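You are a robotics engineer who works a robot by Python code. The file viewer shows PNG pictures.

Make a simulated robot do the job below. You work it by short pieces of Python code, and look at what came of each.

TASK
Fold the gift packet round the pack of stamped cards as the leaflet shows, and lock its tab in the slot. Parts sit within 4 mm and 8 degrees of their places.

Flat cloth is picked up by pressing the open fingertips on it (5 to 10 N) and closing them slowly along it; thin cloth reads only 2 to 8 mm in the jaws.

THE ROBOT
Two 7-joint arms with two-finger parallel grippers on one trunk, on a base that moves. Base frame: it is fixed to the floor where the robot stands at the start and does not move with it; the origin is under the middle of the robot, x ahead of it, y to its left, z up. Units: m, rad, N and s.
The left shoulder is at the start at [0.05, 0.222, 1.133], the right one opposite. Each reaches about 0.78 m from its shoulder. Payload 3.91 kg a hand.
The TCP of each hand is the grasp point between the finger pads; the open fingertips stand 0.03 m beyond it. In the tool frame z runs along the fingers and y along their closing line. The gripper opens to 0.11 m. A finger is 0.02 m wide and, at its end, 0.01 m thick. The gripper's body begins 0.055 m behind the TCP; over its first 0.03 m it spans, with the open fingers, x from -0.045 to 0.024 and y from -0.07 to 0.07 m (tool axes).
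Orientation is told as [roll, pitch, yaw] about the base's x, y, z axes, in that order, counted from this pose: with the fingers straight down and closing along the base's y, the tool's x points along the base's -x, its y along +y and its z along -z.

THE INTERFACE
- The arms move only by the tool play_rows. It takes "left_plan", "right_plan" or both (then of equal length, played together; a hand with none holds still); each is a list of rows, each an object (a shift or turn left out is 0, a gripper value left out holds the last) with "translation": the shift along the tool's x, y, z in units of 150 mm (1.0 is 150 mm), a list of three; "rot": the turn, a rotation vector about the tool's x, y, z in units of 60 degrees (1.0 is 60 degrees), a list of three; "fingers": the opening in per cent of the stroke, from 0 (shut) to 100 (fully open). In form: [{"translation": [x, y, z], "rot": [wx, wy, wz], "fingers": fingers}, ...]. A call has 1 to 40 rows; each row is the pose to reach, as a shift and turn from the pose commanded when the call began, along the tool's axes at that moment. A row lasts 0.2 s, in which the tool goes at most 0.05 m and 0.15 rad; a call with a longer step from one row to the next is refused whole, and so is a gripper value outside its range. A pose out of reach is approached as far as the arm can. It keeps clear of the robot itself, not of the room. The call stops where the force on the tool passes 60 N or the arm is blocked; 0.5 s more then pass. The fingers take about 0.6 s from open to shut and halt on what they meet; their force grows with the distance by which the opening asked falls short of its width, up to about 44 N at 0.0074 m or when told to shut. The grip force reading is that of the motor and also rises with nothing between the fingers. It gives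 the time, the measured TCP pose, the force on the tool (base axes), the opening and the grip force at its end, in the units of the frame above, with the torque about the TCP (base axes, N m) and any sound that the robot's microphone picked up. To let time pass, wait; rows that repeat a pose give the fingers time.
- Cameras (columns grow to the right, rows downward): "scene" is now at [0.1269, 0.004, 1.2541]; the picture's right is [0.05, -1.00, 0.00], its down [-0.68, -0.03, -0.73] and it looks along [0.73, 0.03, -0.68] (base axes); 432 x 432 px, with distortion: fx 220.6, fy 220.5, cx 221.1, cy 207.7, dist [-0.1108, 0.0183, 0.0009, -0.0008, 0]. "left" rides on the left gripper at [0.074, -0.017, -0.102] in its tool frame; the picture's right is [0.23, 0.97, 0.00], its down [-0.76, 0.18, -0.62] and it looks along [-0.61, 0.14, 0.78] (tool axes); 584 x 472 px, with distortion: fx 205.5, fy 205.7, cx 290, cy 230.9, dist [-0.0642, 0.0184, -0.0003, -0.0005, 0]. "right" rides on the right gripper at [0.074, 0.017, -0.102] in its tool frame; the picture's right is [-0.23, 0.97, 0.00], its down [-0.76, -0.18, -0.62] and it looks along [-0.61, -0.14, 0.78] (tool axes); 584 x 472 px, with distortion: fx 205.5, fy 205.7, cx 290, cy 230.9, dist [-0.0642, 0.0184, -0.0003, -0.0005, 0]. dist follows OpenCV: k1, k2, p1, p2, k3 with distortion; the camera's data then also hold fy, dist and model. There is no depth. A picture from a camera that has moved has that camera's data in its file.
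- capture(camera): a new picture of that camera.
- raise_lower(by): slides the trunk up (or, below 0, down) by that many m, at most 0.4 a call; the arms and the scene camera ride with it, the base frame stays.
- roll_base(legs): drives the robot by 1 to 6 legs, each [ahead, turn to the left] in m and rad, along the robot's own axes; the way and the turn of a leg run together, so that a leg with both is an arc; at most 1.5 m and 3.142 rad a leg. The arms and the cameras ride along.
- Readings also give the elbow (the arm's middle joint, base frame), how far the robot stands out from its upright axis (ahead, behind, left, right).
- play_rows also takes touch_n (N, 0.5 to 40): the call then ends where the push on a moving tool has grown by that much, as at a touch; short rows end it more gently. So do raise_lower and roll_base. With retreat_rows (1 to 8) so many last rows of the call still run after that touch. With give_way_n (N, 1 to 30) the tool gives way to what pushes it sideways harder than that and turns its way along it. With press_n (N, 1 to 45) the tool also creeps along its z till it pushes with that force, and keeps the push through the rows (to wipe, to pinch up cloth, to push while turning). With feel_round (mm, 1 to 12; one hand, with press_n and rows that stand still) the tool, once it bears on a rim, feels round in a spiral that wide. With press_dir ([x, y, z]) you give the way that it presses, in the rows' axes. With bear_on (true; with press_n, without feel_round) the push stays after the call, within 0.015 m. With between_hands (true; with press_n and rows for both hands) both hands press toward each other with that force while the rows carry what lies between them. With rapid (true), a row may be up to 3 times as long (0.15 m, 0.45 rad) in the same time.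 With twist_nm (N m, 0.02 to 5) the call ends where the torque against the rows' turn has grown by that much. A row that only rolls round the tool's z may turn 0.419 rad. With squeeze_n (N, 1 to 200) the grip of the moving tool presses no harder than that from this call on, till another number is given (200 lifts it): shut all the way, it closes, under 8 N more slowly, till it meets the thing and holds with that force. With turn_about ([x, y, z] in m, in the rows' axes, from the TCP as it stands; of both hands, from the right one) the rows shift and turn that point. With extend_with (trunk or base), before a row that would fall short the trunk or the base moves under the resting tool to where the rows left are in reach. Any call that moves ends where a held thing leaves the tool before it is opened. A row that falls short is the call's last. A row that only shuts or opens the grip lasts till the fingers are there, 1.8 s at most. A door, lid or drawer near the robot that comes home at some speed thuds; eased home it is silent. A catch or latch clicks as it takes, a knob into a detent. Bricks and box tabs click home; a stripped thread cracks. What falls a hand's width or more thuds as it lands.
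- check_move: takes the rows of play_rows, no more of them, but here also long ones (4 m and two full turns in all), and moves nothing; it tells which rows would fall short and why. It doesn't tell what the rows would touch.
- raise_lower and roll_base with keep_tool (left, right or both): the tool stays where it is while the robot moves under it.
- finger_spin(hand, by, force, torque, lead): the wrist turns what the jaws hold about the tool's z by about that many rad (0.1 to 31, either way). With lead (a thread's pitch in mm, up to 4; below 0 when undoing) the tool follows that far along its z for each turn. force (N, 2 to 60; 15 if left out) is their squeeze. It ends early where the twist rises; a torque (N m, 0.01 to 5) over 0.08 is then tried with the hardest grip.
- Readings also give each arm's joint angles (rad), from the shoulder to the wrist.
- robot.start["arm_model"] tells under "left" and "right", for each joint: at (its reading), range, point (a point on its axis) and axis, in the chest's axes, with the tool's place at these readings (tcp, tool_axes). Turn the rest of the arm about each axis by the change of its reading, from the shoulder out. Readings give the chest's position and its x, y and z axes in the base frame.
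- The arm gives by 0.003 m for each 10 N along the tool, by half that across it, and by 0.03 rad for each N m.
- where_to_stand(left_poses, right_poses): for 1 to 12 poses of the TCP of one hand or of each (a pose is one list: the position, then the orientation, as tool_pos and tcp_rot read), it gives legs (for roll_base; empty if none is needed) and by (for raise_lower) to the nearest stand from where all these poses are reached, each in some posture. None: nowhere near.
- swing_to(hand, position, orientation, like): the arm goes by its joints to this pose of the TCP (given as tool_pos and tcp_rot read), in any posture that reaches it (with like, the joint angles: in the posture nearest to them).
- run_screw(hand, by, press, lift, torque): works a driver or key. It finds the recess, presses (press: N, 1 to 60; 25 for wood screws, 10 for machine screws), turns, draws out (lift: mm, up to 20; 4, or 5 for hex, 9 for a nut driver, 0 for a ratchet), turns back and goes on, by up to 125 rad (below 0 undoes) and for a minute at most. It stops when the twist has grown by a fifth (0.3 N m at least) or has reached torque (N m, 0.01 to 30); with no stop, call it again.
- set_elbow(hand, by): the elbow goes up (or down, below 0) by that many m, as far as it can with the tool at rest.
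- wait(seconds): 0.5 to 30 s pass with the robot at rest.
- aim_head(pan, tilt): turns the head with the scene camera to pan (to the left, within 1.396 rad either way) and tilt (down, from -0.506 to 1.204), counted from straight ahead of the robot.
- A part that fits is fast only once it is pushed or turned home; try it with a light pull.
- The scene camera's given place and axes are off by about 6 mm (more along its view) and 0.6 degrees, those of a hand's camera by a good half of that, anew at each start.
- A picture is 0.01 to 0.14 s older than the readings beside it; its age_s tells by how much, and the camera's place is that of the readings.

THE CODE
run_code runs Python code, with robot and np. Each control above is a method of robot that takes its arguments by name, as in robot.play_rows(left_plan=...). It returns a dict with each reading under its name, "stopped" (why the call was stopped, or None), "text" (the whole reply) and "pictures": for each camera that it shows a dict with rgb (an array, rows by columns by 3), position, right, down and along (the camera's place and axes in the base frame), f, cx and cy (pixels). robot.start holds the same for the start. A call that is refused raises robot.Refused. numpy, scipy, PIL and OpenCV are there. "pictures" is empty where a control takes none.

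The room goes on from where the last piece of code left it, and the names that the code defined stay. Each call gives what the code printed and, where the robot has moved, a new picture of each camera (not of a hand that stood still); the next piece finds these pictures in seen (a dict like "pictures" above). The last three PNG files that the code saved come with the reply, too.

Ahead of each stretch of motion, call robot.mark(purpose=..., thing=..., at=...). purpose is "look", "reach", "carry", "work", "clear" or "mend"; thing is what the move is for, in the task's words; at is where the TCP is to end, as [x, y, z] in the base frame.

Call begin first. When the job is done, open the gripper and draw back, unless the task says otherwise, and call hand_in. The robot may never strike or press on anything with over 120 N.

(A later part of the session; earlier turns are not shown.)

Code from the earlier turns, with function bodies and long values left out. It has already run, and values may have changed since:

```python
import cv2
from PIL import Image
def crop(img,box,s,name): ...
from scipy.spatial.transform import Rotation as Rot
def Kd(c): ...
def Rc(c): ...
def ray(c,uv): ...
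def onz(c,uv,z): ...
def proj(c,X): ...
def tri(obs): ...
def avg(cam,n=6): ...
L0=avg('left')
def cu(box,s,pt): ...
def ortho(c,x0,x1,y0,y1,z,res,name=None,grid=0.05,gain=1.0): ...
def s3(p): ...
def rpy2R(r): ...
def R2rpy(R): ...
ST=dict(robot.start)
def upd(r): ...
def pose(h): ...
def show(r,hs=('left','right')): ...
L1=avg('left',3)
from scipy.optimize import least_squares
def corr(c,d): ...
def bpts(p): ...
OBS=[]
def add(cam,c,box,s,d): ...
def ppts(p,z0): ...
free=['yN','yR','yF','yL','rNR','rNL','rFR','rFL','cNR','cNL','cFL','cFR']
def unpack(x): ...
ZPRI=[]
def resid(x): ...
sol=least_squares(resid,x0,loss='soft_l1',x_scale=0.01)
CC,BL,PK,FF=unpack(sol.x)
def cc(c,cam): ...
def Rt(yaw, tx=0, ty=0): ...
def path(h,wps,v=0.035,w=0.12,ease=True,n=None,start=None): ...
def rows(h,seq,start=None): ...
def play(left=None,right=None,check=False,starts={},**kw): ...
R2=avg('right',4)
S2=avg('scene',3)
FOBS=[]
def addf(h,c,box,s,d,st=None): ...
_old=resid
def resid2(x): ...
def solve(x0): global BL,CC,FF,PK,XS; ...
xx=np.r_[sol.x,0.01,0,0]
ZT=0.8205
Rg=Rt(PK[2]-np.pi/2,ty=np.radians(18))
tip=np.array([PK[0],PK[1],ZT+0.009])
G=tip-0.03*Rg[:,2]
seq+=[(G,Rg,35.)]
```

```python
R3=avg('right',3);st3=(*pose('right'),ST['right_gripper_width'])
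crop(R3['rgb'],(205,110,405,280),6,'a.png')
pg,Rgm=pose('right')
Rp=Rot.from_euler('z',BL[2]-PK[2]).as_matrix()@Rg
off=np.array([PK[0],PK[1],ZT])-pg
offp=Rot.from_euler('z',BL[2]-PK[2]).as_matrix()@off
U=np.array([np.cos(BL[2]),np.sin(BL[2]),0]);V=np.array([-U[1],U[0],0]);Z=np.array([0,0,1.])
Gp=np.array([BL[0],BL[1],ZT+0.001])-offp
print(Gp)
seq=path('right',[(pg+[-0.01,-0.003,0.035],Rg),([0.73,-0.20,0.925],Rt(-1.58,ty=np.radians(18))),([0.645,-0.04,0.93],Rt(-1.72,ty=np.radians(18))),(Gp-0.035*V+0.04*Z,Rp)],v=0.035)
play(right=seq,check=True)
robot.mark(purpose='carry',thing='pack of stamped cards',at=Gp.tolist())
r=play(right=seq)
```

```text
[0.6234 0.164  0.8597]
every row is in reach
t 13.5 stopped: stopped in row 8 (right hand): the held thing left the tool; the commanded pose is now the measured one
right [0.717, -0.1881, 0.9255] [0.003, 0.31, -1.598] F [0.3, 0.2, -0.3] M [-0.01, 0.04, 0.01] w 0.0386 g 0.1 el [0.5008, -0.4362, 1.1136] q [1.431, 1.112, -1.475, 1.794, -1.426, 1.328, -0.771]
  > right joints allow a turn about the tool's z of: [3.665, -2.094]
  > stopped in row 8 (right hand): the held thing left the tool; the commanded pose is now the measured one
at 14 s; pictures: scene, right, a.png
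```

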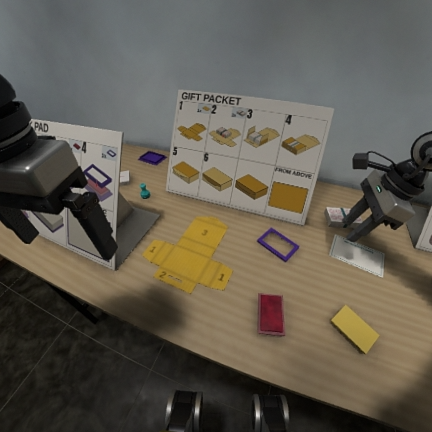

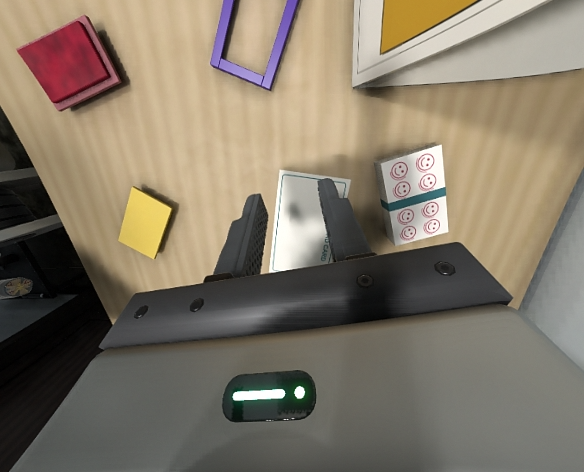

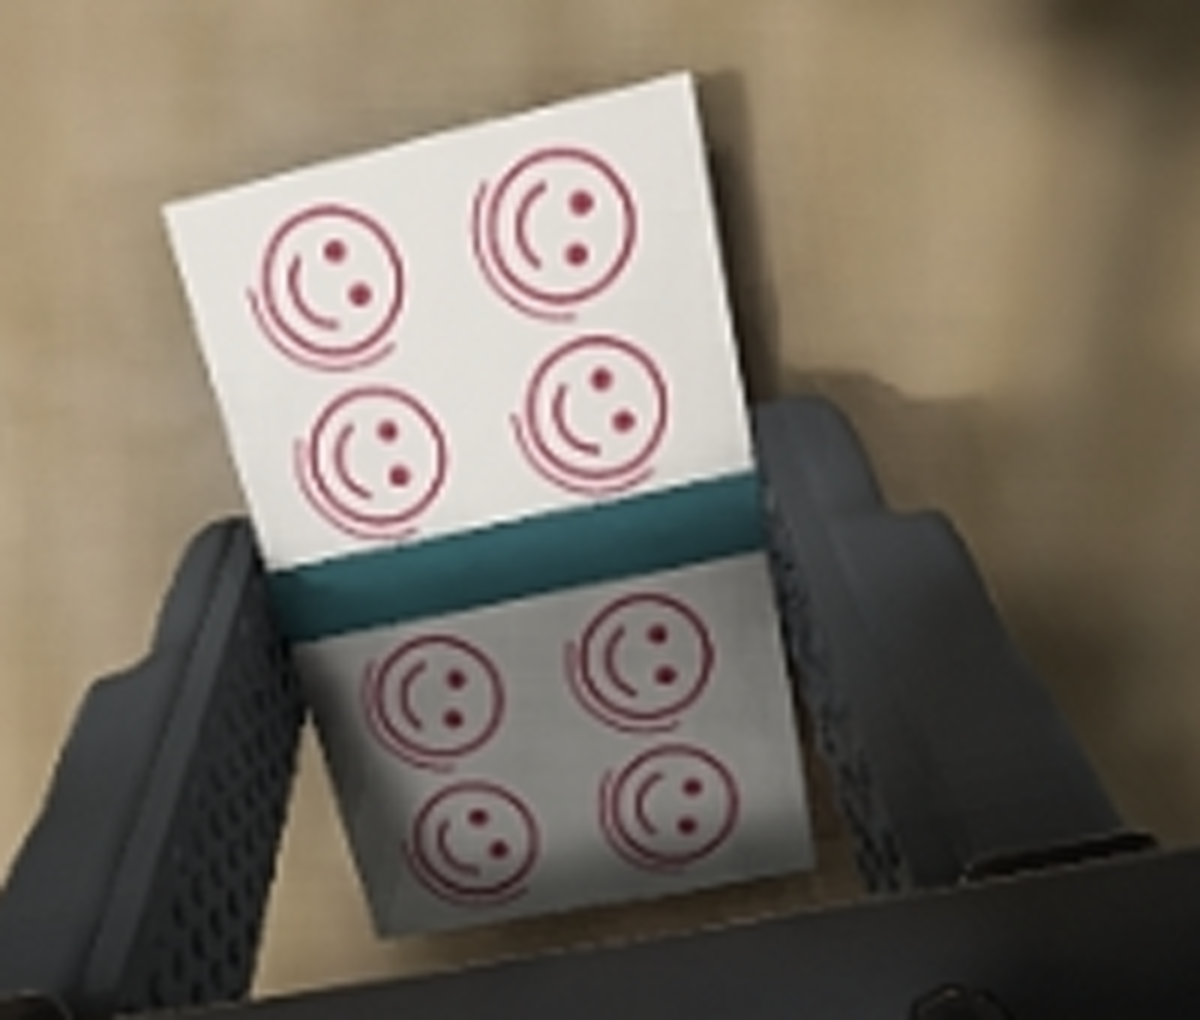

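```python
R4=avg('right',4);S4=avg('scene',3)
c3=cc(R3,'right')
pts=[cu((205,110),6,p) for p in[(162,208),(690,70),(816,872),(381,941)]]
for z in(0.832,0.836,0.840,0.844):
    X=onz(c3,pts,z);print(z,X.mean(0),[round(np.linalg.norm(X[i]-X[(i+1)%4]),4) for i in range(4)])
for sx in(1,-1):
  for sy in(1,-1):
    X=st3[0]+st3[1]@np.array([sx*.01,sy*.028,0.03]);print(X,(proj(c3,X)[0]-[205,110]+.5)*6)
crop(R4['rgb'],(230,130,470,285),5,'a.png')
crop(R3['rgb'],(90,140,230,300),6,'b.png')
print(r['text'])
```

```text
0.832 [ 0.841  -0.2157  0.832 ] [np.float64(0.0591), np.float64(0.095), np.float64(0.0584), np.float64(0.0944)]
0.836 [ 0.8414 -0.2148  0.836 ] [np.float64(0.0575), np.float64(0.0924), np.float64(0.0568), np.float64(0.0918)]
0.84 [ 0.8418 -0.2139  0.84  ] [np.float64(0.0558), np.float64(0.0897), np.float64(0.0551), np.float64(0.0892)]
0.844 [ 0.8422 -0.213   0.844 ] [np.float64(0.0542), np.float64(0.0871), np.float64(0.0535), np.float64(0.0865)]
[ 0.8681 -0.2023  0.8334] [734.4682 416.3196]
[ 0.8122 -0.2061  0.8331] [263.0821 518.6618]
[ 0.8694 -0.2213  0.8272] [755.4587 566.3866]
[ 0.8136 -0.2251  0.8269] [318.0712 653.417 ]
clock: 13.5
left_tool_pos: [0.4927, 0.2551, 1.0768]
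left_tcp_rot: [-0.001, 0.0, -0.001]
left_contact_force: [0.8, -0.1, -0.8]
left_moment: [0.02, 0.03, -0.03]
left_gripper_width: 0.1101
left_gripper_force: 0.0
left_joint angles: [1.991, 1.096, -1.44, 2.356, -1.07, 1.778, -1.936]
left_elbow: [0.3791, 0.5149, 1.1976]
right_tool_pos: [0.717, -0.1881, 0.9255]
right_tcp_rot: [0.003, 0.31, -1.598]
right_contact_force: [0.3, 0.2, -0.3]
right_moment: [-0.01, 0.04, 0.01]
right_gripper_width: 0.0386
right_gripper_force: 0.1
right_joint angles: [1.431, 1.112, -1.475, 1.794, -1.426, 1.328, -0.771]
right_elbow: [0.5008, -0.4362, 1.1136]
right joints allow a turn about the tool's z of: [3.665, -2.094]
trunk travel left (down, up): [-0.374, 0.108]
robot x, y, heading: [0.2449, 0.0186, 0.12]
stands out: [0.5, 0.293, 0.537, 0.544]
chest position: [0.2451, 0.0134, 1.1322]
chest axes: [[0.9929, 0.1191, -0.0001], [-0.1191, 0.9929, 0.0004], [0.0001, -0.0004, 1.0]]
head pan, tilt: [0.047, 0.754]
stopped in row 8 (right hand): the held thing left the tool; the commanded pose is now the measured one
at 14 s; pictures: a.png, b.png
```

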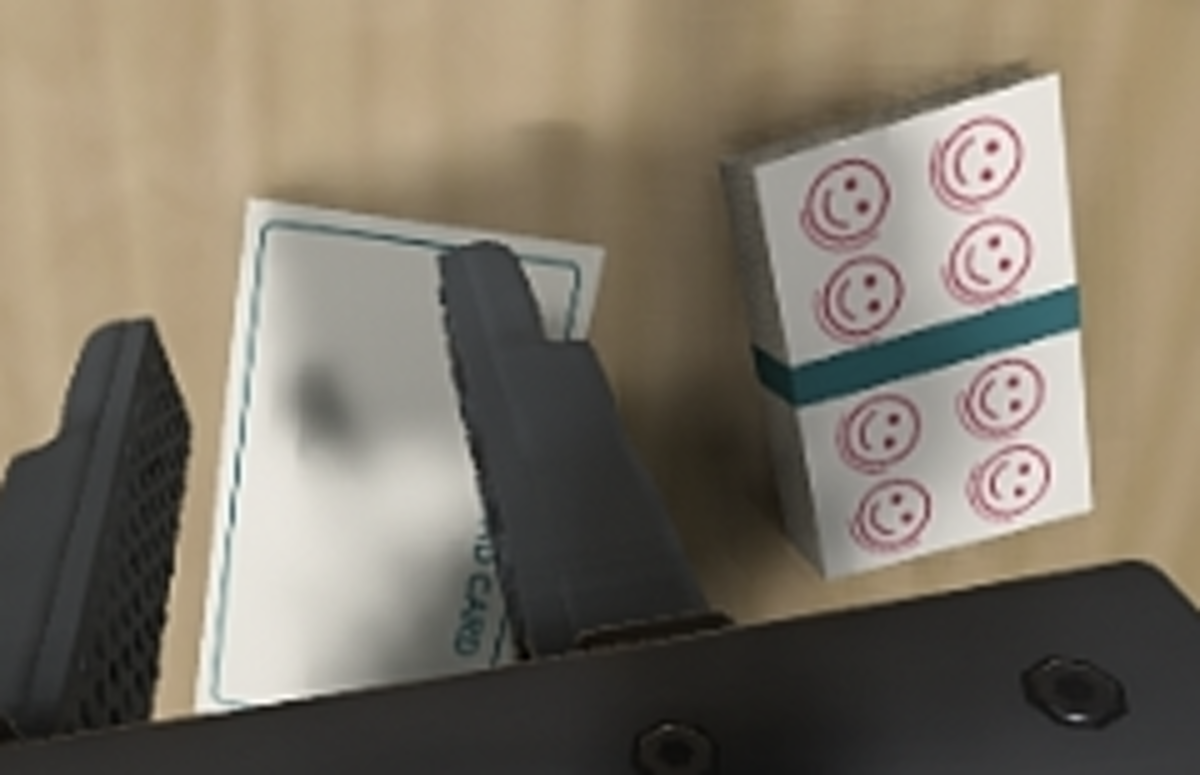

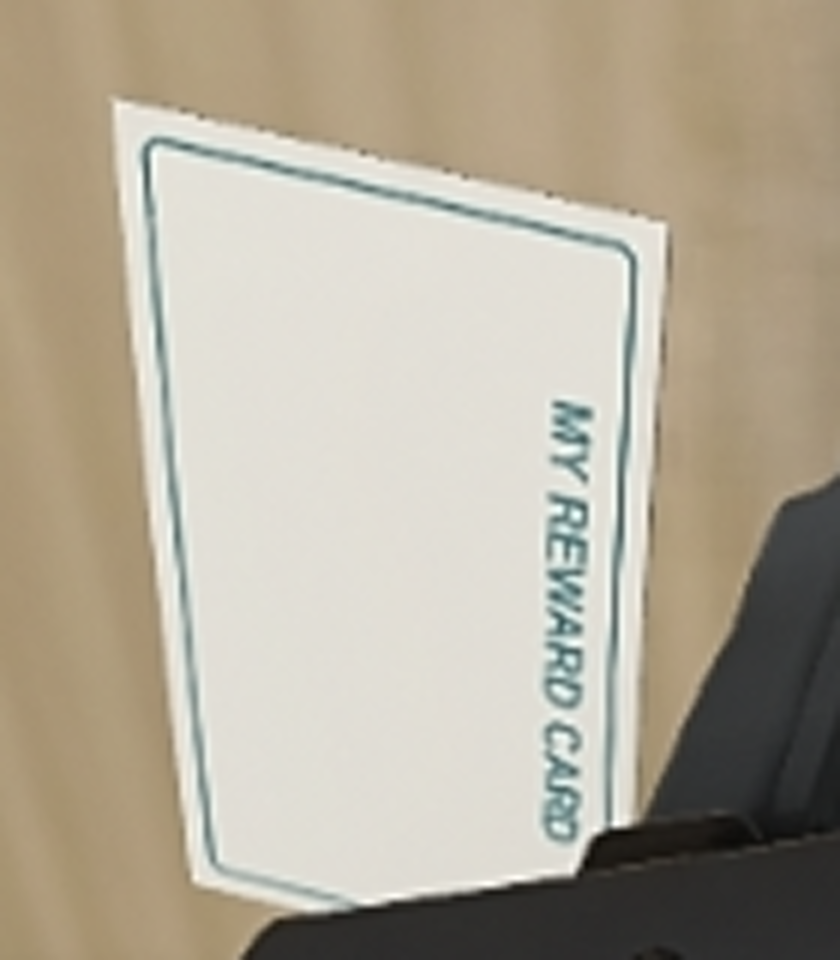

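```python
add('right',R3,(205,110),6,{'pNL':(162,208),'pFL':(690,70),'pFR':(816,872),'pNR':(381,941)})
add('right',R3,(90,140),6,{'cNL':(111,97),'cFL':(668,224),'cNR':(193,884)})
add('right',R4,(230,130),5,{'cNL':(248,197),'cFL':(605,247)})
addf('right',R4,(230,130),5,{(1,-1):(151,319),(-1,-1):(191,425),(1,1):(439,254)})
solve(XS)
c4=cc(R4,'right')
X=onz(c4,[cu((230,130),5,p) for p in[(754,168),(1059,72),(1093,510),(826,579)]],BL[3]-.0007+PK[5])
print(X,X.mean(0),[round(np.linalg.norm(X[i]-X[(i+1)%4]),4) for i in range(4)])
d=(X[0]-X[3]+X[1]-X[2]);print(np.arctan2(d[1],d[0])-np.pi/2)
print(onz(c4,[cu((230,130),5,(722,160))],BL[3]-.0007))
```

```text
{'scene': array([-0.0129, -0.0029, -0.0031, -0.0089, -0.0025, -0.0024]), 'left': array([ 0.0049, -0.0006,  0.0021,  0.006 ,  0.0052, -0.0031]), 'right': array([ 0.0025, -0.0007,  0.0025, -0.0007, -0.0062,  0.0011])}
[ 0.6265  0.1736 -0.2463  0.8199  0.0335  0.0481 -0.5965  0.6553  0.0256  0.0274  0.03    0.0696] [0.0007 0.0007 0.0021 0.0017 0.0003 0.0002 0.0002 0.0002 0.0002 0.0004 0.0007 0.0009]
[ 0.8419 -0.2134  0.0712  0.0276  0.0445  0.0214] [0.0003 0.0004 0.0034 0.0002 0.0002 0.0005]
finger [0.0095 0.0007 0.0016] 1.044659449539241
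right yN [-1.0613 -0.0339]
right yR [-1.2171  0.0579]
right rNR [ 1.2562 -0.0607]
right rFL [ 1.0654 -0.3174]
right cNL [ 1.7862 -0.0841]
right cFL [ 1.7411 -0.1781]
right yF [ 0.204  -1.6206]
right pFL [-0.9993  0.0504]
[ 0.0719  0.5978 -0.1936  0.4516 -0.041   1.348   0.2644  0.821   1.3818 -1.2868  1.0764 -1.0154  1.3306 -0.5859]
[[ 0.7994 -0.1765  0.8406]
 [ 0.8548 -0.1721  0.8406]
 [ 0.8615 -0.2607  0.8406]
 [ 0.8061 -0.2646  0.8406]] [ 0.8304 -0.2185  0.8406] [np.float64(0.0556), np.float64(0.0889), np.float64(0.0555), np.float64(0.0883)]
0.07587073574182646
[[ 0.8001 -0.1762  0.8192]]
at 14 s; pictures: none, as the robot has not moved
```

```python
ZT=0.8195
PK2=np.array([0.8308,-0.2182,0.074])
Rg=Rt(PK2[2]-np.pi/2,ty=np.radians(18))
tip=np.array([PK2[0],PK2[1],ZT+0.0065]);G=tip-0.03*Rg[:,2]
seq=path('right',[([0.79,-0.228,0.915],Rg,75),(G-0.035*Rg[:,2],Rg,75),(G,Rg,66)],v=0.025)
seq+=[(G,Rg,0.),(G,Rg,0.),(G,Rg,0.)]
robot.mark(purpose='mend',thing='pack of stamped cards',at=G.tolist())
r=play(right=seq,squeeze_n=35)
```

```text
t 17.0 stopped: None
right [0.8318, -0.2279, 0.855] [0.0, 0.32, -1.494] F [0.6, 0.7, 0.6] M [0.02, 0.04, 0.0] w 0.0544 g 31.6 el [0.5636, -0.367, 1.0805] q [1.323, 0.775, -1.456, 1.009, -1.375, 1.351, -1.354]
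  > right joints allow a turn about the tool's z of: [4.363, -1.571]
at 17 s; pictures: scene, right
```

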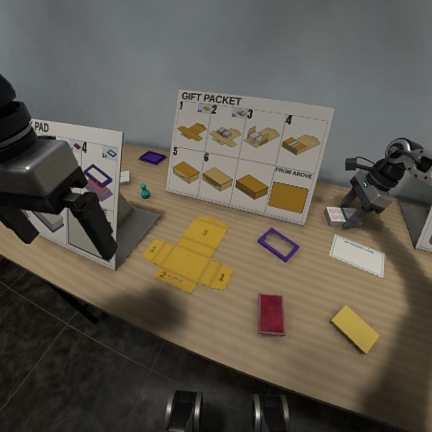

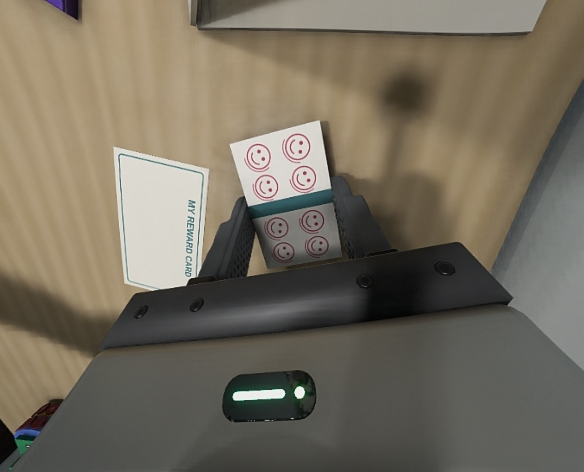

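```python
R5=avg('right',2)
pg,Rgm=pose('right')
def nof(seq): return [(p,R,None) for p,R,f in seq]
robot.mark(purpose='carry',thing='pack of stamped cards',at=Gp.tolist())
seq=nof(path('right',[(pg+[-0.008,0,0.03],Rgm)],v=0.01))
r=play(right=seq)
R6=avg('right',2)
im=np.hstack([R5['rgb'][105:285,205:405],R6['rgb'][105:285,205:405]])
Image.fromarray(cv2.resize(im,None,fx=3,fy=3,interpolation=cv2.INTER_CUBIC)).save('a.png')
```

```text
t 18.7 stopped: None
right [0.8235, -0.2276, 0.8865] [0.0, 0.32, -1.494] F [-0.1, 0.5, -1.0] M [0.02, 0.01, -0.02] w 0.0544 g 31.6 el [0.5538, -0.3772, 1.0901] q [1.37, 0.833, -1.443, 1.117, -1.375, 1.396, -1.288]
  > right joints allow a turn about the tool's z of: [4.363, -1.571]
at 19 s; pictures: scene, right, a.png
```

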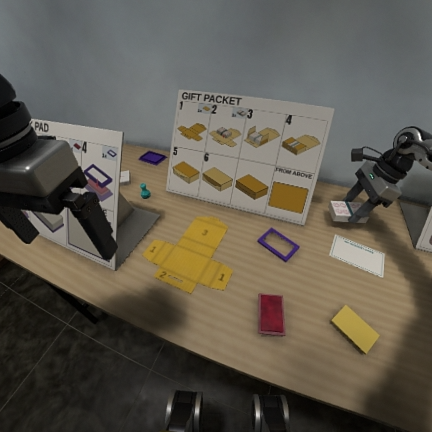

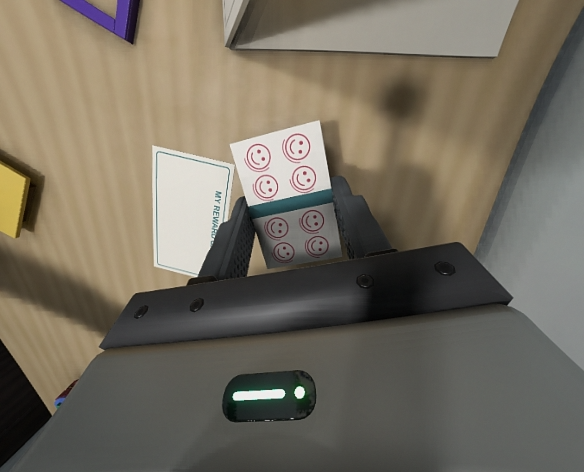

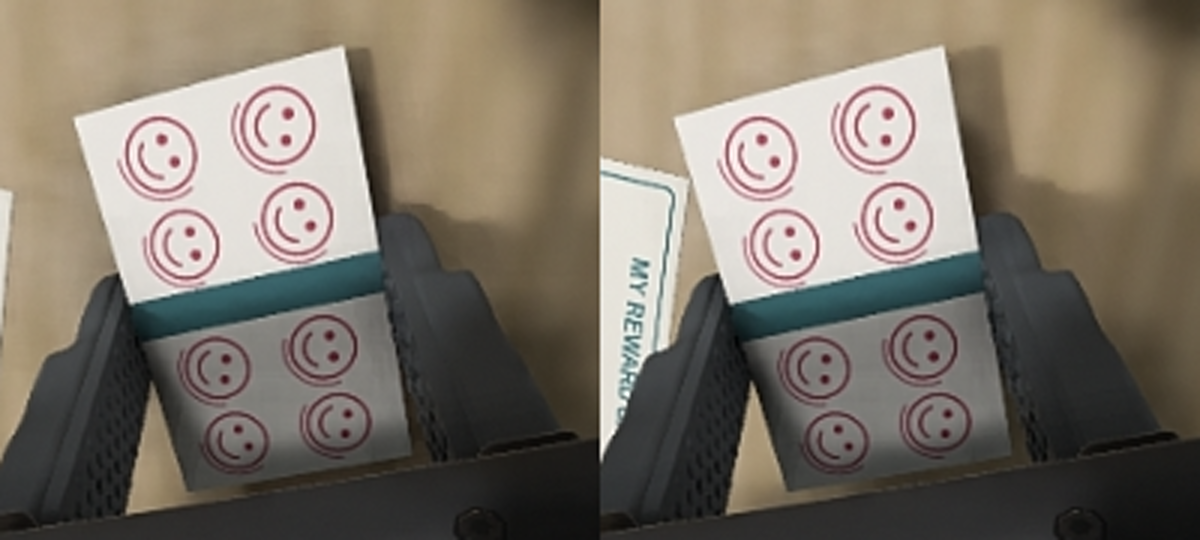

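```python
c5=cc(R5,'right')
X=onz(c5,[cu((205,105),3,p) for p in[(74,118),(344,45),(412,457),(187,492)]],ZT+PK[5])
print(X.mean(0),[round(np.linalg.norm(X[i]-X[(i+1)%4]),4) for i in range(4)])
d=(X[0]-X[3]+X[1]-X[2]);thp=np.arctan2(d[1],d[0])-np.pi/2;print(thp)
pc=X.mean(0);pc[2]=ZT
U=np.array([np.cos(BL[2]),np.sin(BL[2]),0]);V=np.array([-U[1],U[0],0])
Q=Rot.from_euler('z',BL[2]-thp).as_matrix()
PIN=Rgm.T@(pc-pg); RIN=Rgm.T@Rot.from_euler('z',thp).as_matrix()   # pack bottom centre & axes in tool
Rp=Q@Rgm
Gp=np.array([BL[0],BL[1],ZT+0.001])-Rp@PIN;print(Gp)
seq=nof(path('right',[([0.73,-0.20,0.895],Rt(-1.58,ty=0.32)),([0.645,-0.04,0.90],Rt(-1.72,ty=0.32)),(Gp-0.03*V+0.03*Z,Rp)],v=0.03))
r=play(right=seq)
```

```text
[ 0.8325 -0.2186  0.8409] [np.float64(0.0558), np.float64(0.0899), np.float64(0.0558), np.float64(0.0891)]
0.08344814305427195
[0.6229 0.165  0.856 ]
t 22.6 stopped: None
right [0.6155, 0.1369, 0.8855] [0.003, 0.318, -1.82] F [-0.4, 0.9, -0.4] M [0.0, 0.04, -0.01] w 0.0544 g 32.0 el [0.6133, -0.2087, 1.0766] q [1.361, 0.213, -1.581, 1.777, -1.901, 1.264, 0.382]
  > right joints allow a turn about the tool's z of: [3.316, -3.316]
at 23 s; pictures: scene, right
```

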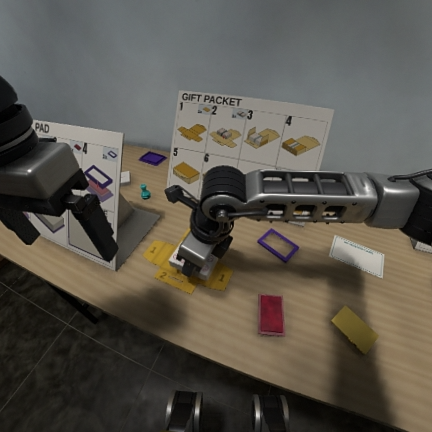

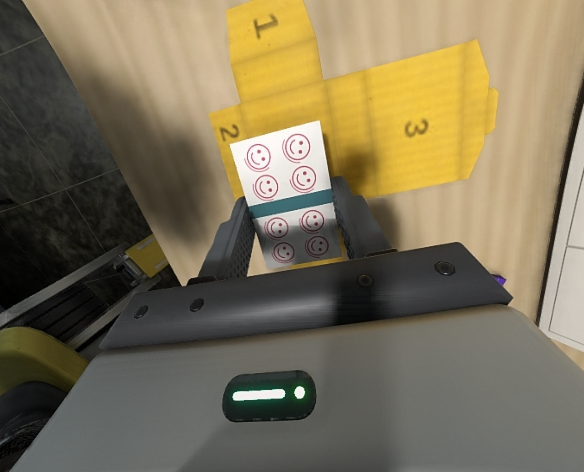

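```python
R7=avg('right',5);c7=cc(R7,'right')
crop(R7['rgb'],(200,0,380,160),7,'a.png')
crop(R7['rgb'],(350,25,520,210),6,'b.png')
ortho(c7,0.56,0.82,0.06,0.30,ZT+0.0005,0.00022,'c.png',0.02);
```

```text
at 23 s; pictures: a.png, b.png, c.png
```

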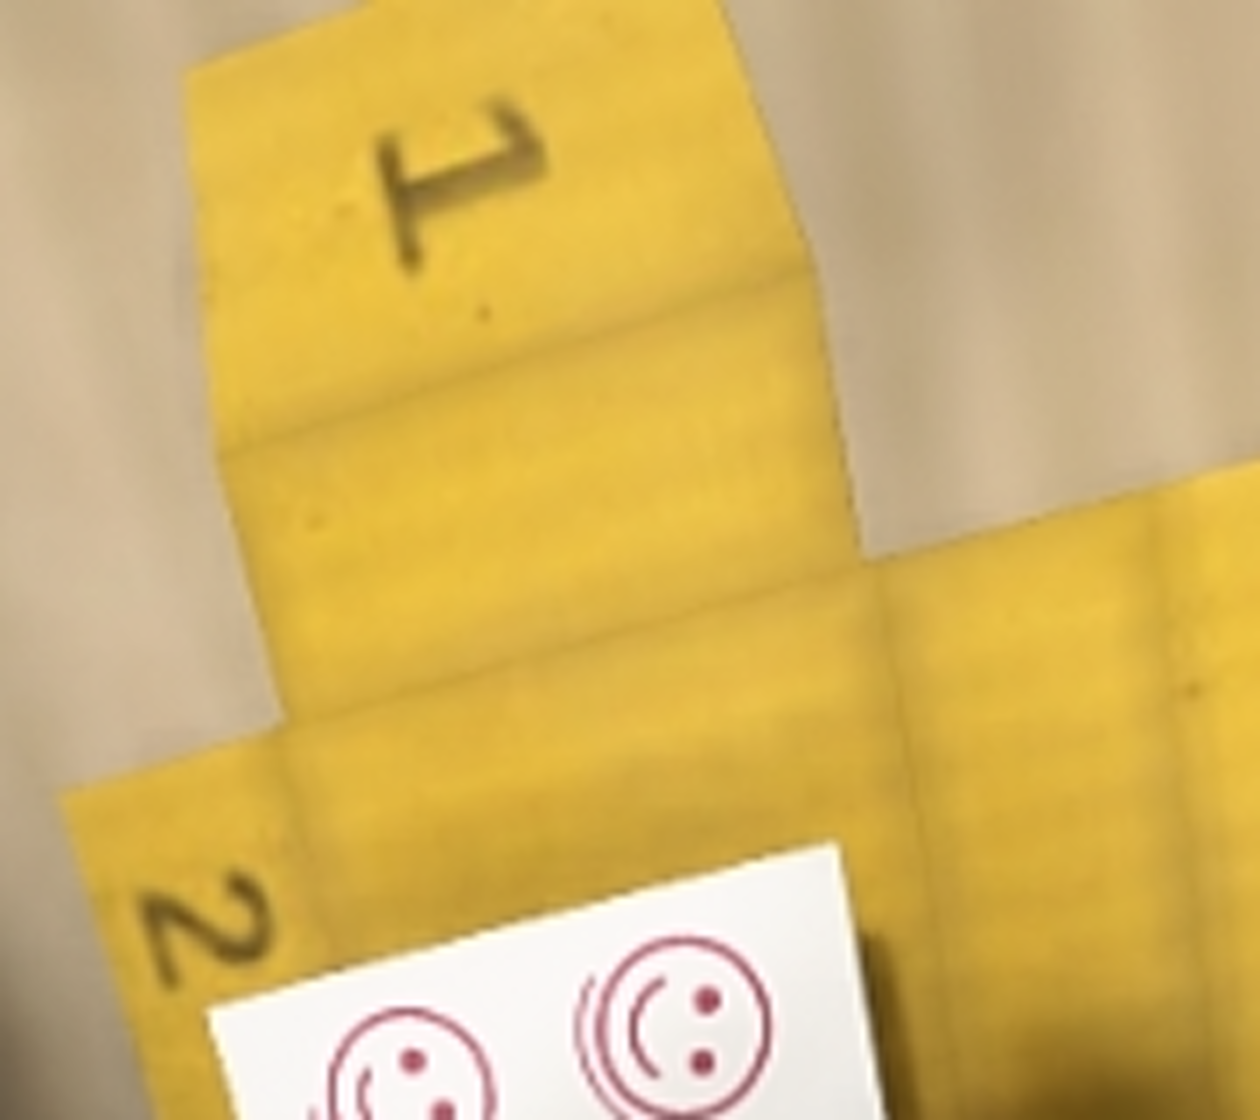

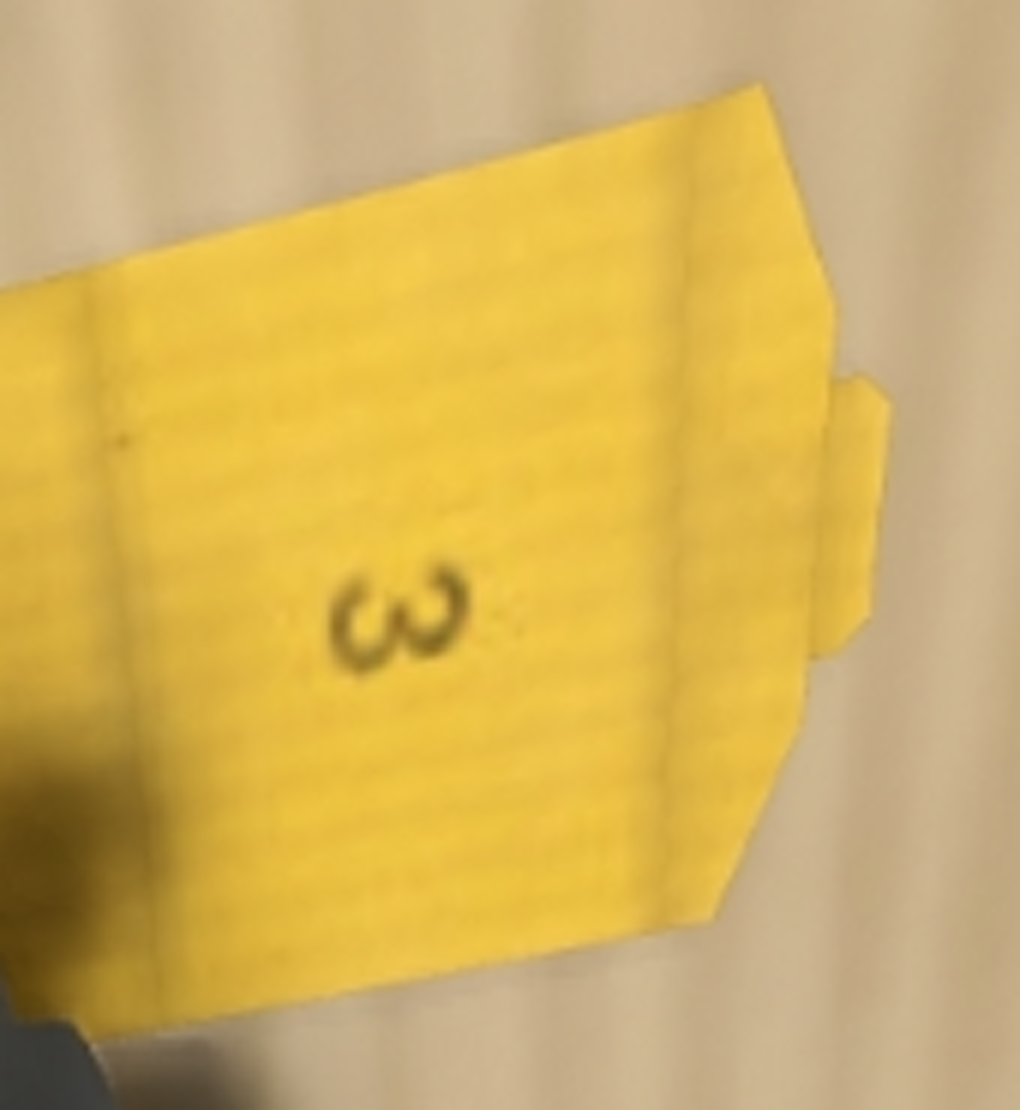

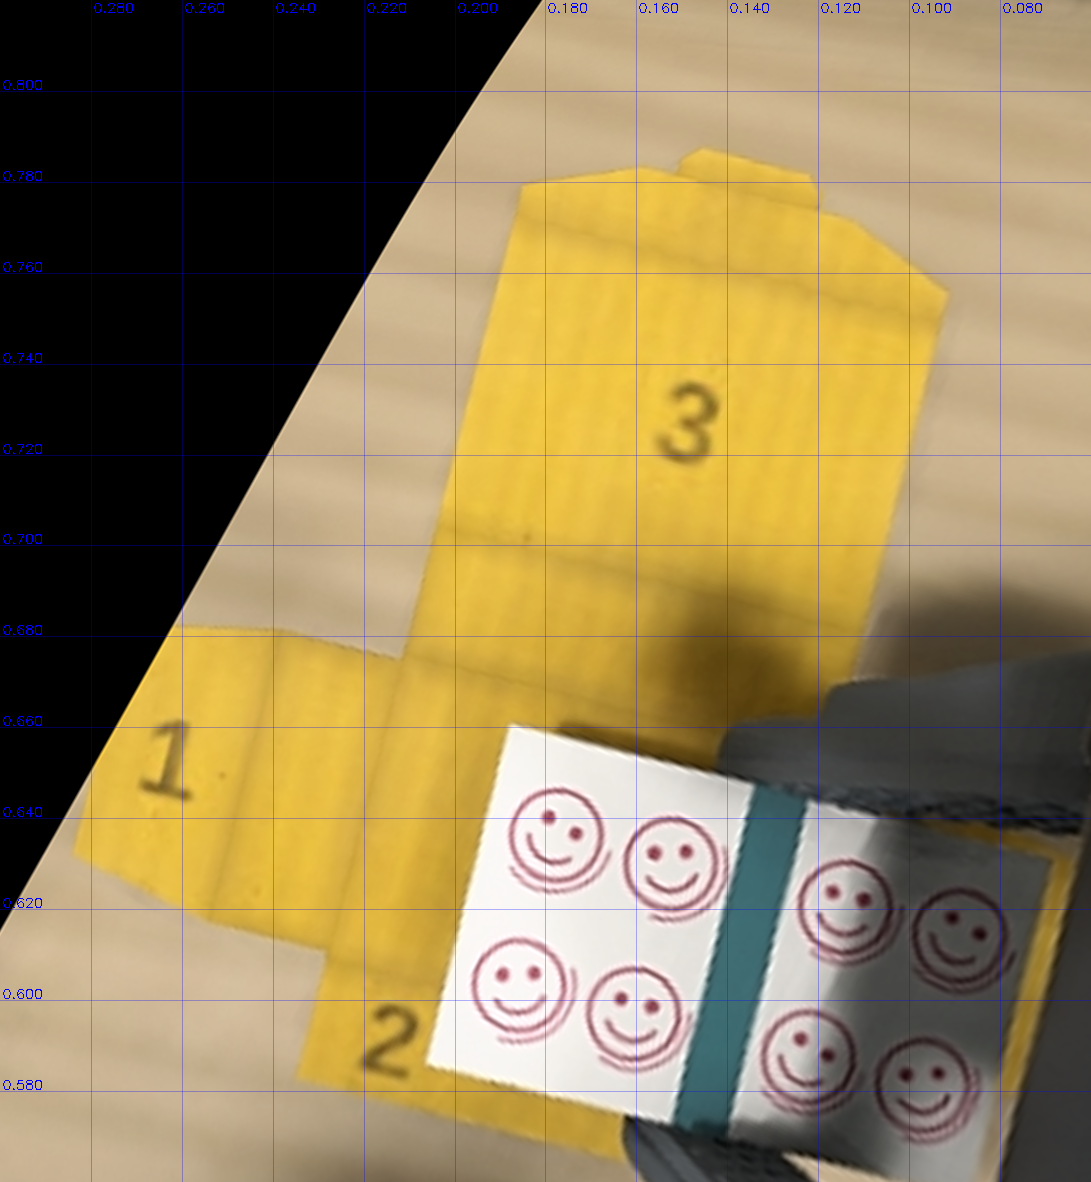

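```python
add('right',R7,(200,0),7,{'bNL':(284,721),'bFL':(863,561),'fL':(56,794),'tNL':(183,73),'wNL':(217,460),'wFL':(815,266),'kL':(1153,488)})
add('right',R7,(350,25),6,{'kR':(163,1030),'lL':(697,104),'lR':(657,931)})
XS[24]=0.026;XS[25]=0.032
solve(XS)
c7=cc(R7,'right')
def B(X,b=None):
    b=BL if b is None else b
    X=np.array(X).reshape(-1,3)-[b[0],b[1],ZT];c,s=np.cos(b[2]),np.sin(b[2])
    return np.c_[X[:,0]*c+X[:,1]*s,-X[:,0]*s+X[:,1]*c,X[:,2]]*1000
print(B(onz(c7,[cu((200,0),7,p) for p in[(284,721),(863,561),(56,794),(183,73),(217,460),(815,266),(880,560),(275,728)]],BL[3])).round(1))
print(B(onz(c7,[cu((350,25),6,p) for p in[(697,104),(762,83),(836,305),(832,380),(862,373),(891,402),(869,617),(833,655),(809,659),(800,735),(711,920),(657,931)]],BL[3])).round(1))
p,R=pose('right');print('pack',B(p+R@PIN),np.arctan2(*(R@RIN)[[1,0],0])-BL[2])
X=onz(c7,[cu((205,105),3,p) for p in[(74,118),(344,45),(412,457),(187,492)]],(p+R@PIN)[2]+PK[5]);print(B(X).round(1))
```

```text
{'scene': array([-0.0097, -0.002 ,  0.0014, -0.0091, -0.0046,  0.003 ]), 'left': array([0.0029, 0.0006, 0.0067, 0.0067, 0.0041, 0.0029]), 'right': array([ 0.0026, -0.0013,  0.0076,  0.0006, -0.0087,  0.0048])}
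[ 0.6298  0.1724 -0.2535  0.8165  0.0332  0.048   0.0269  0.0321  0.0255  0.0279  0.0305  0.0694] [0.0003 0.0004 0.0014 0.0016 0.0002 0.0001 0.0003 0.0003 0.0002 0.0004 0.0003 0.0004]
[ 0.8415 -0.2141  0.0664  0.0273  0.044   0.0214] [0.0003 0.0004 0.0032 0.0002 0.0002 0.0005]
finger [0.0092 0.0009 0.0003] 1.1808011005973134
left bNR [0.9686 0.3432]
right yN [-1.4353  0.0472]
right yR [-1.1629 -0.0264]
right yR [1.2345 0.0439]
right yF [ 1.3595 -0.1818]
right rNR [1.8246 0.0181]
right rFR [ 1.5646 -0.0538]
right rFL [ 1.6495 -0.1903]
right pNL [ 1.1938 -0.2067]
right cNL [ 1.232  -0.0779]
right yF [ 0.2636 -1.1883]
right cNL [-1.5853  0.6603]
right cFL [-2.1135  0.3   ]
right wNL [-1.0594 -0.2602]
[ 0.1876  0.7557  0.0243  0.6293  0.3003  0.9166  0.7099  0.485   2.4762 -1.5263  2.212  -1.1938  0.6511 -0.7027]
[[-32.6  48.4  -3. ]
 [ 33.3  48.1  -3. ]
 [-61.2  48.   -3. ]
 [-25.6 107.1  -3. ]
 [-32.4  74.5  -3. ]
 [ 33.2  75.1  -3. ]
 [ 35.   47.8  -3. ]
 [-33.8  48.   -3. ]]
[[133.4  47.8  -3. ]
 [140.1  48.   -3. ]
 [150.3  23.9  -3. ]
 [150.6  16.1  -3. ]
 [153.9  16.   -3. ]
 [157.6  12.   -3. ]
 [157.5 -12.2  -3. ]
 [153.5 -15.9  -3. ]
 [150.6 -15.8  -3. ]
 [150.2 -25.2  -3. ]
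 [140.1 -47.8  -3. ]
 [132.8 -47.8  -3. ]]
pack [[ -3.4455 -28.764   30.4858]] 0.01005513479596376
[[-32.1  14.1  51.9]
 [ 21.1  14.7  51.9]
 [ 21.5 -71.1  51.9]
 [-31.6 -70.7  51.9]]
at 23 s; pictures: none, as the robot has not moved
```

```python
def solve2():
    global CC,BL,PK,FF,XS,VD
    views=[]
    for cam,c,k,uv in OBS:
        if not any(c is v for v in views): views.append(c)
    idx=[[i for i,v in enumerate(views) if v is c][0] for cam,c,k,uv in OBS]
    camof=[[cam for cam,c,k,uv in OBS if c is v][0] for v in views]
    n0=len(XS)
    def res(x):
        C,b,p,F=unpack(x[:n0-3]);hw,dz,dw=x[n0-3:n0];vd=x[n0:].reshape(-1,6)
        D=bpts(b);D.update(ppts(p,b[3]-0.0005));D.update(dict(zip(free,F)))
        r=[]
        for i,v in enumerate(views):
            c2=corr(corr(v,C[camof[i]]),vd[i]);o=[OBS[j] for j in range(len(OBS)) if idx[j]==i]
            r+=list(((proj(c2,[D[a[2]] for a in o])-np.array([a[3] for a in o]))/0.4).ravel())
        r+=list(C['scene']/np.array([.006,.006,.009,.01,.01,.01]))
        for h in('left','right'): r+=list(C[h]/np.array([.003,.003,.005,.006,.006,.006]))
        for k in('cNR','cNL','cFL','cFR'): r.append((D[k][2]-b[3])/0.0003)
        for z,s in ZPRI: r.append((b[3]-z)/s)
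        r+=list((vd/np.array([.0006]*3+[.002]*3)).ravel())
        r+=[(hw-.01)/.001,dz/.0007,dw/.0007]
        for h,c,p_,R,w,sx,sy,uv in FOBS:
            r+=list((proj(corr(c,C[h]),p_+R@np.array([sx*hw,sy*(w/2+dw),0.03+dz]))[0]-uv)/0.6)
        return np.array(r)
    sol=least_squares(res,np.r_[XS,np.zeros(6*len(views))],loss='soft_l1',x_scale=0.01)
    XS=sol.x[:n0];VD=sol.x[n0:].reshape(-1,6);CC,BL,PK,FF=unpack(XS[:-3])
    sd=np.sqrt(np.diag(np.linalg.pinv(sol.jac.T@sol.jac)))
    print(CC);print(BL,sd[18:30]);print(PK,sd[30:36]);print('finger',XS[-3:],np.sqrt(np.mean(sol.fun**2)));print(VD);print(sol.fun[-2*len(FOBS):]*.6)
solve2()
print(PIN)
for c,(p_,R_) in[(R7,pose('right')),(R3,st3[:2]),(R2,FOBS[0][2:4]),(R4,FOBS[-1][2:4])]:
    print(R_.T@(c['position']-p_),(R_.T@Rc(c)).round(4).ravel())
```

```text
{'scene': array([-0.0097, -0.0008, -0.0001, -0.0045, -0.004 ,  0.0021]), 'left': array([ 0.0025, -0.0002,  0.0053,  0.0023,  0.0034,  0.0012]), 'right': array([ 0.0023, -0.0005,  0.0053, -0.0003, -0.0041,  0.005 ])}
[ 0.6297  0.1719 -0.2509  0.8187  0.0331  0.0481  0.0268  0.0321  0.0256  0.0279  0.0305  0.0696] [0.0007 0.0008 0.0022 0.0017 0.0002 0.0002 0.0003 0.0004 0.0002 0.0003 0.0003 0.0004]
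[ 0.8418 -0.2145  0.0669  0.0274  0.044   0.0218] [0.0005 0.0006 0.0031 0.0002 0.0002 0.0005]
finger [ 0.0093 -0.      0.0007] 0.7098485374010184
[[ 0.     -0.      0.0002  0.0004 -0.     -0.0006]
 [-0.0014  0.0005  0.0004 -0.0003 -0.0026  0.0001]
 [ 0.0001 -0.      0.0001  0.0002  0.0003  0.0001]
 [-0.0001  0.     -0.0002 -0.0006 -0.0001  0.0007]
 [ 0.0002 -0.0001 -0.      0.0006  0.0009  0.0001]
 [ 0.     -0.0001  0.0003 -0.0004  0.0006  0.0036]
 [-0.0002  0.0003 -0.0006 -0.0001 -0.0019 -0.0012]
 [ 0.0001 -0.0003 -0.0001  0.0007  0.0002  0.0001]
 [-0.0005 -0.      0.0002 -0.001  -0.0004 -0.0012]]
[-0.3788  0.5129 -0.5538  0.396  -0.2391  0.7492  0.1274  0.2731  1.6561 -1.6774  1.3863 -1.3547  0.452  -0.9482]
[-0.0024  0.0014  0.0366]
[ 0.0736  0.0141 -0.1015] [-0.227  -0.7628 -0.6054  0.9739 -0.1781 -0.1408 -0.0005 -0.6216  0.7834]
[ 0.074   0.0161 -0.1015] [-0.2281 -0.7621 -0.6059  0.9736 -0.1783 -0.1423  0.0004 -0.6224  0.7827]
[ 0.074   0.0152 -0.1019] [-0.2276 -0.7632 -0.6048  0.9738 -0.1773 -0.1427  0.0017 -0.6214  0.7835]
[ 0.0745  0.0139 -0.1042] [-0.2254 -0.7617 -0.6074  0.9743 -0.1759 -0.141   0.0006 -0.6236  0.7817]
at 23 s; pictures: none, as the robot has not moved
```

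```python
r=robot.capture(camera='left');print(r.keys());print(r['text'][:600])
Ln=r['pictures']['left']
for c in(L0,L1,Ln): print(c['position'],c['right'],c['along'])
print(seen['right']['position'],R7['position'],ST['right_tool_pos'],ST['left_tool_pos'])
print(Gp-0.03*V+0.03*Z)
```

```text
dict_keys(['stopped', 'text', 'taken', 'pictures'])
taken
[0.418  0.239  1.1772] [-0.2288  0.9734 -0.0008] [ 0.6066  0.1419 -0.7822]
[0.4166 0.2393 1.1775] [-0.2277  0.9738 -0.0013] [ 0.6105  0.1417 -0.7792]
[0.417  0.2396 1.1773] [-0.2273  0.9739 -0.0019] [ 0.6102  0.1409 -0.7796]
[0.6383 0.1705 1.005 ] [0.6383 0.1705 1.005 ] [0.6155, 0.1369, 0.8855] [0.4925, 0.2557, 1.0768]
[0.6155 0.1359 0.886 ]
at 23 s; pictures: none, as the robot has not moved
```

```python
ZT=BL[3]-0.0005
c7=corr(cc(R7,'right'),VD[-1])
uv=np.array([cu((200,0),7,(206,1012)),cu((200,0),7,(835,839)),cu((205,105),3,(412,457)),cu((205,105),3,(187,492))])
def fitpack(c,uv,names=('pNL','pFL','pFR','pNR'),x0=None):
    def f(x):
        D=ppts([x[0],x[1],x[2],PK[3],PK[4],PK[5]],x[3]);return (proj(c,[D[k] for k in names])-uv).ravel()
    s=least_squares(f,x0 if x0 is not None else [BL[0],BL[1],BL[2],ZT+.02],x_scale=.01);return s.x,s.fun
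x,e=fitpack(c7,uv);print(x,e,B([x[0],x[1],x[3]]),x[2]-BL[2])
print(B(onz(c7,[cu((200,0),7,p) for p in[(284,721),(863,561),(56,794),(183,73),(217,460),(815,266),(880,560),(275,728)]],BL[3])).round(1))
print(B(onz(c7,[cu((350,25),6,p) for p in[(697,104),(762,83),(836,305),(832,380),(862,373),(891,402),(869,617),(833,655),(809,659),(800,735),(711,920),(657,931)]],BL[3])).round(1))
```

```text
[ 0.6165  0.1455 -0.2441  0.848 ] [-0.0734 -0.3742  0.0557  0.324  -0.1087 -0.489   0.1165  0.553 ] [[ -6.2462 -28.8423  29.814 ]] 0.0068073149654454546
[[-32.7  48.4   0.5]
 [ 33.1  48.2   0.5]
 [-61.2  48.    0.5]
 [-25.7 107.    0.5]
 [-32.6  74.5   0.5]
 [ 33.   75.2   0.5]
 [ 34.9  47.9   0.5]
 [-34.   48.    0.5]]
[[133.5  48.    0.5]
 [140.2  48.2   0.5]
 [150.4  24.1   0.5]
 [150.8  16.2   0.5]
 [154.1  16.1   0.5]
 [157.8  12.2   0.5]
 [157.8 -12.2   0.5]
 [153.8 -15.9   0.5]
 [150.8 -15.8   0.5]
 [150.4 -25.2   0.5]
 [140.3 -47.8   0.5]
 [132.9 -47.9   0.5]]
at 23 s; pictures: none, as the robot has not moved
```

```python
U=np.array([np.cos(BL[2]),np.sin(BL[2]),0]);V=np.array([-U[1],U[0],0])
p,R=pose('right')
Rn=Rot.from_euler('z',-0.005).as_matrix()@R
t1=p+0.0062*U+0.0288*V-0.0245*Z
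seq=path('right',[(t1+0.003*Z-0.003*V,Rn),(t1,Rn)],v=0.008,ease=False)
seq+=[(t1-k*0.0012*Z,Rn,None) for k in range(1,9)]
r=play(right=nof(seq),touch_n=3)
```

```text
t 25.7 stopped: stopped in row 11 (right hand): the force on the tool changed by as much as was asked; the commanded pose now lies on the row's line, as far along as the tool got
right [0.6277, 0.1631, 0.8557] [0.003, 0.319, -1.828] F [-0.6, 0.6, 0.1] M [0.01, 0.03, 0.02] w 0.0544 g 32.0 el [0.6087, -0.1824, 1.058] q [1.316, 0.124, -1.611, 1.616, -1.932, 1.211, 0.333]
  > right joints allow a turn about the tool's z of: [3.316, -3.316]
  > stopped in row 11 (right hand): the force on the tool changed by as much as was asked; the commanded pose now lies on the row's line, as far along as the tool got
at 26 s; pictures: scene, right
```

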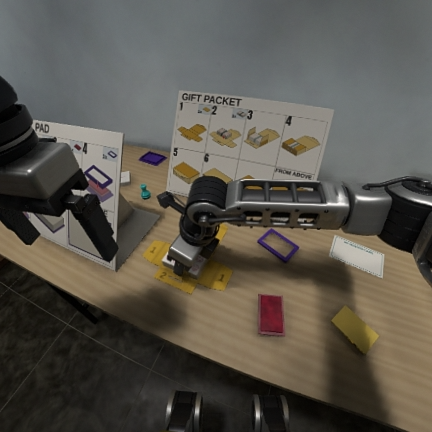

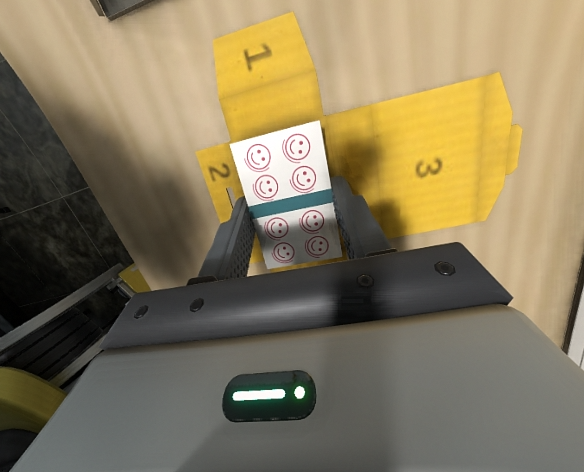

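```python
R8=avg('right',5);c8=cc(R8,'right');L8=avg('left',4)
crop(R8['rgb'],(180,0,380,200),6,'a.png')
crop(R8['rgb'],(380,55,540,240),6,'b.png')
Image.fromarray(cv2.resize(L8['rgb'][60:300,0:380],None,fx=3,fy=3,interpolation=cv2.INTER_CUBIC)).save('c.png')
x,e=fitpack(c8,uv);print(x,e,B([x[0],x[1],x[3]]),x[2]-BL[2])
p,R=pose('right');print(R.T@(R8['position']-p))
```

```text
[ 0.6315  0.1702 -0.2518  0.819 ] [-0.0706 -0.365   0.0481  0.3119 -0.1062 -0.4593  0.1209  0.5261] [[ 2.1475 -1.216   0.8011]] -0.000929219202542797
[ 0.0733  0.0168 -0.1022]
at 26 s; pictures: a.png, b.png, c.png
```

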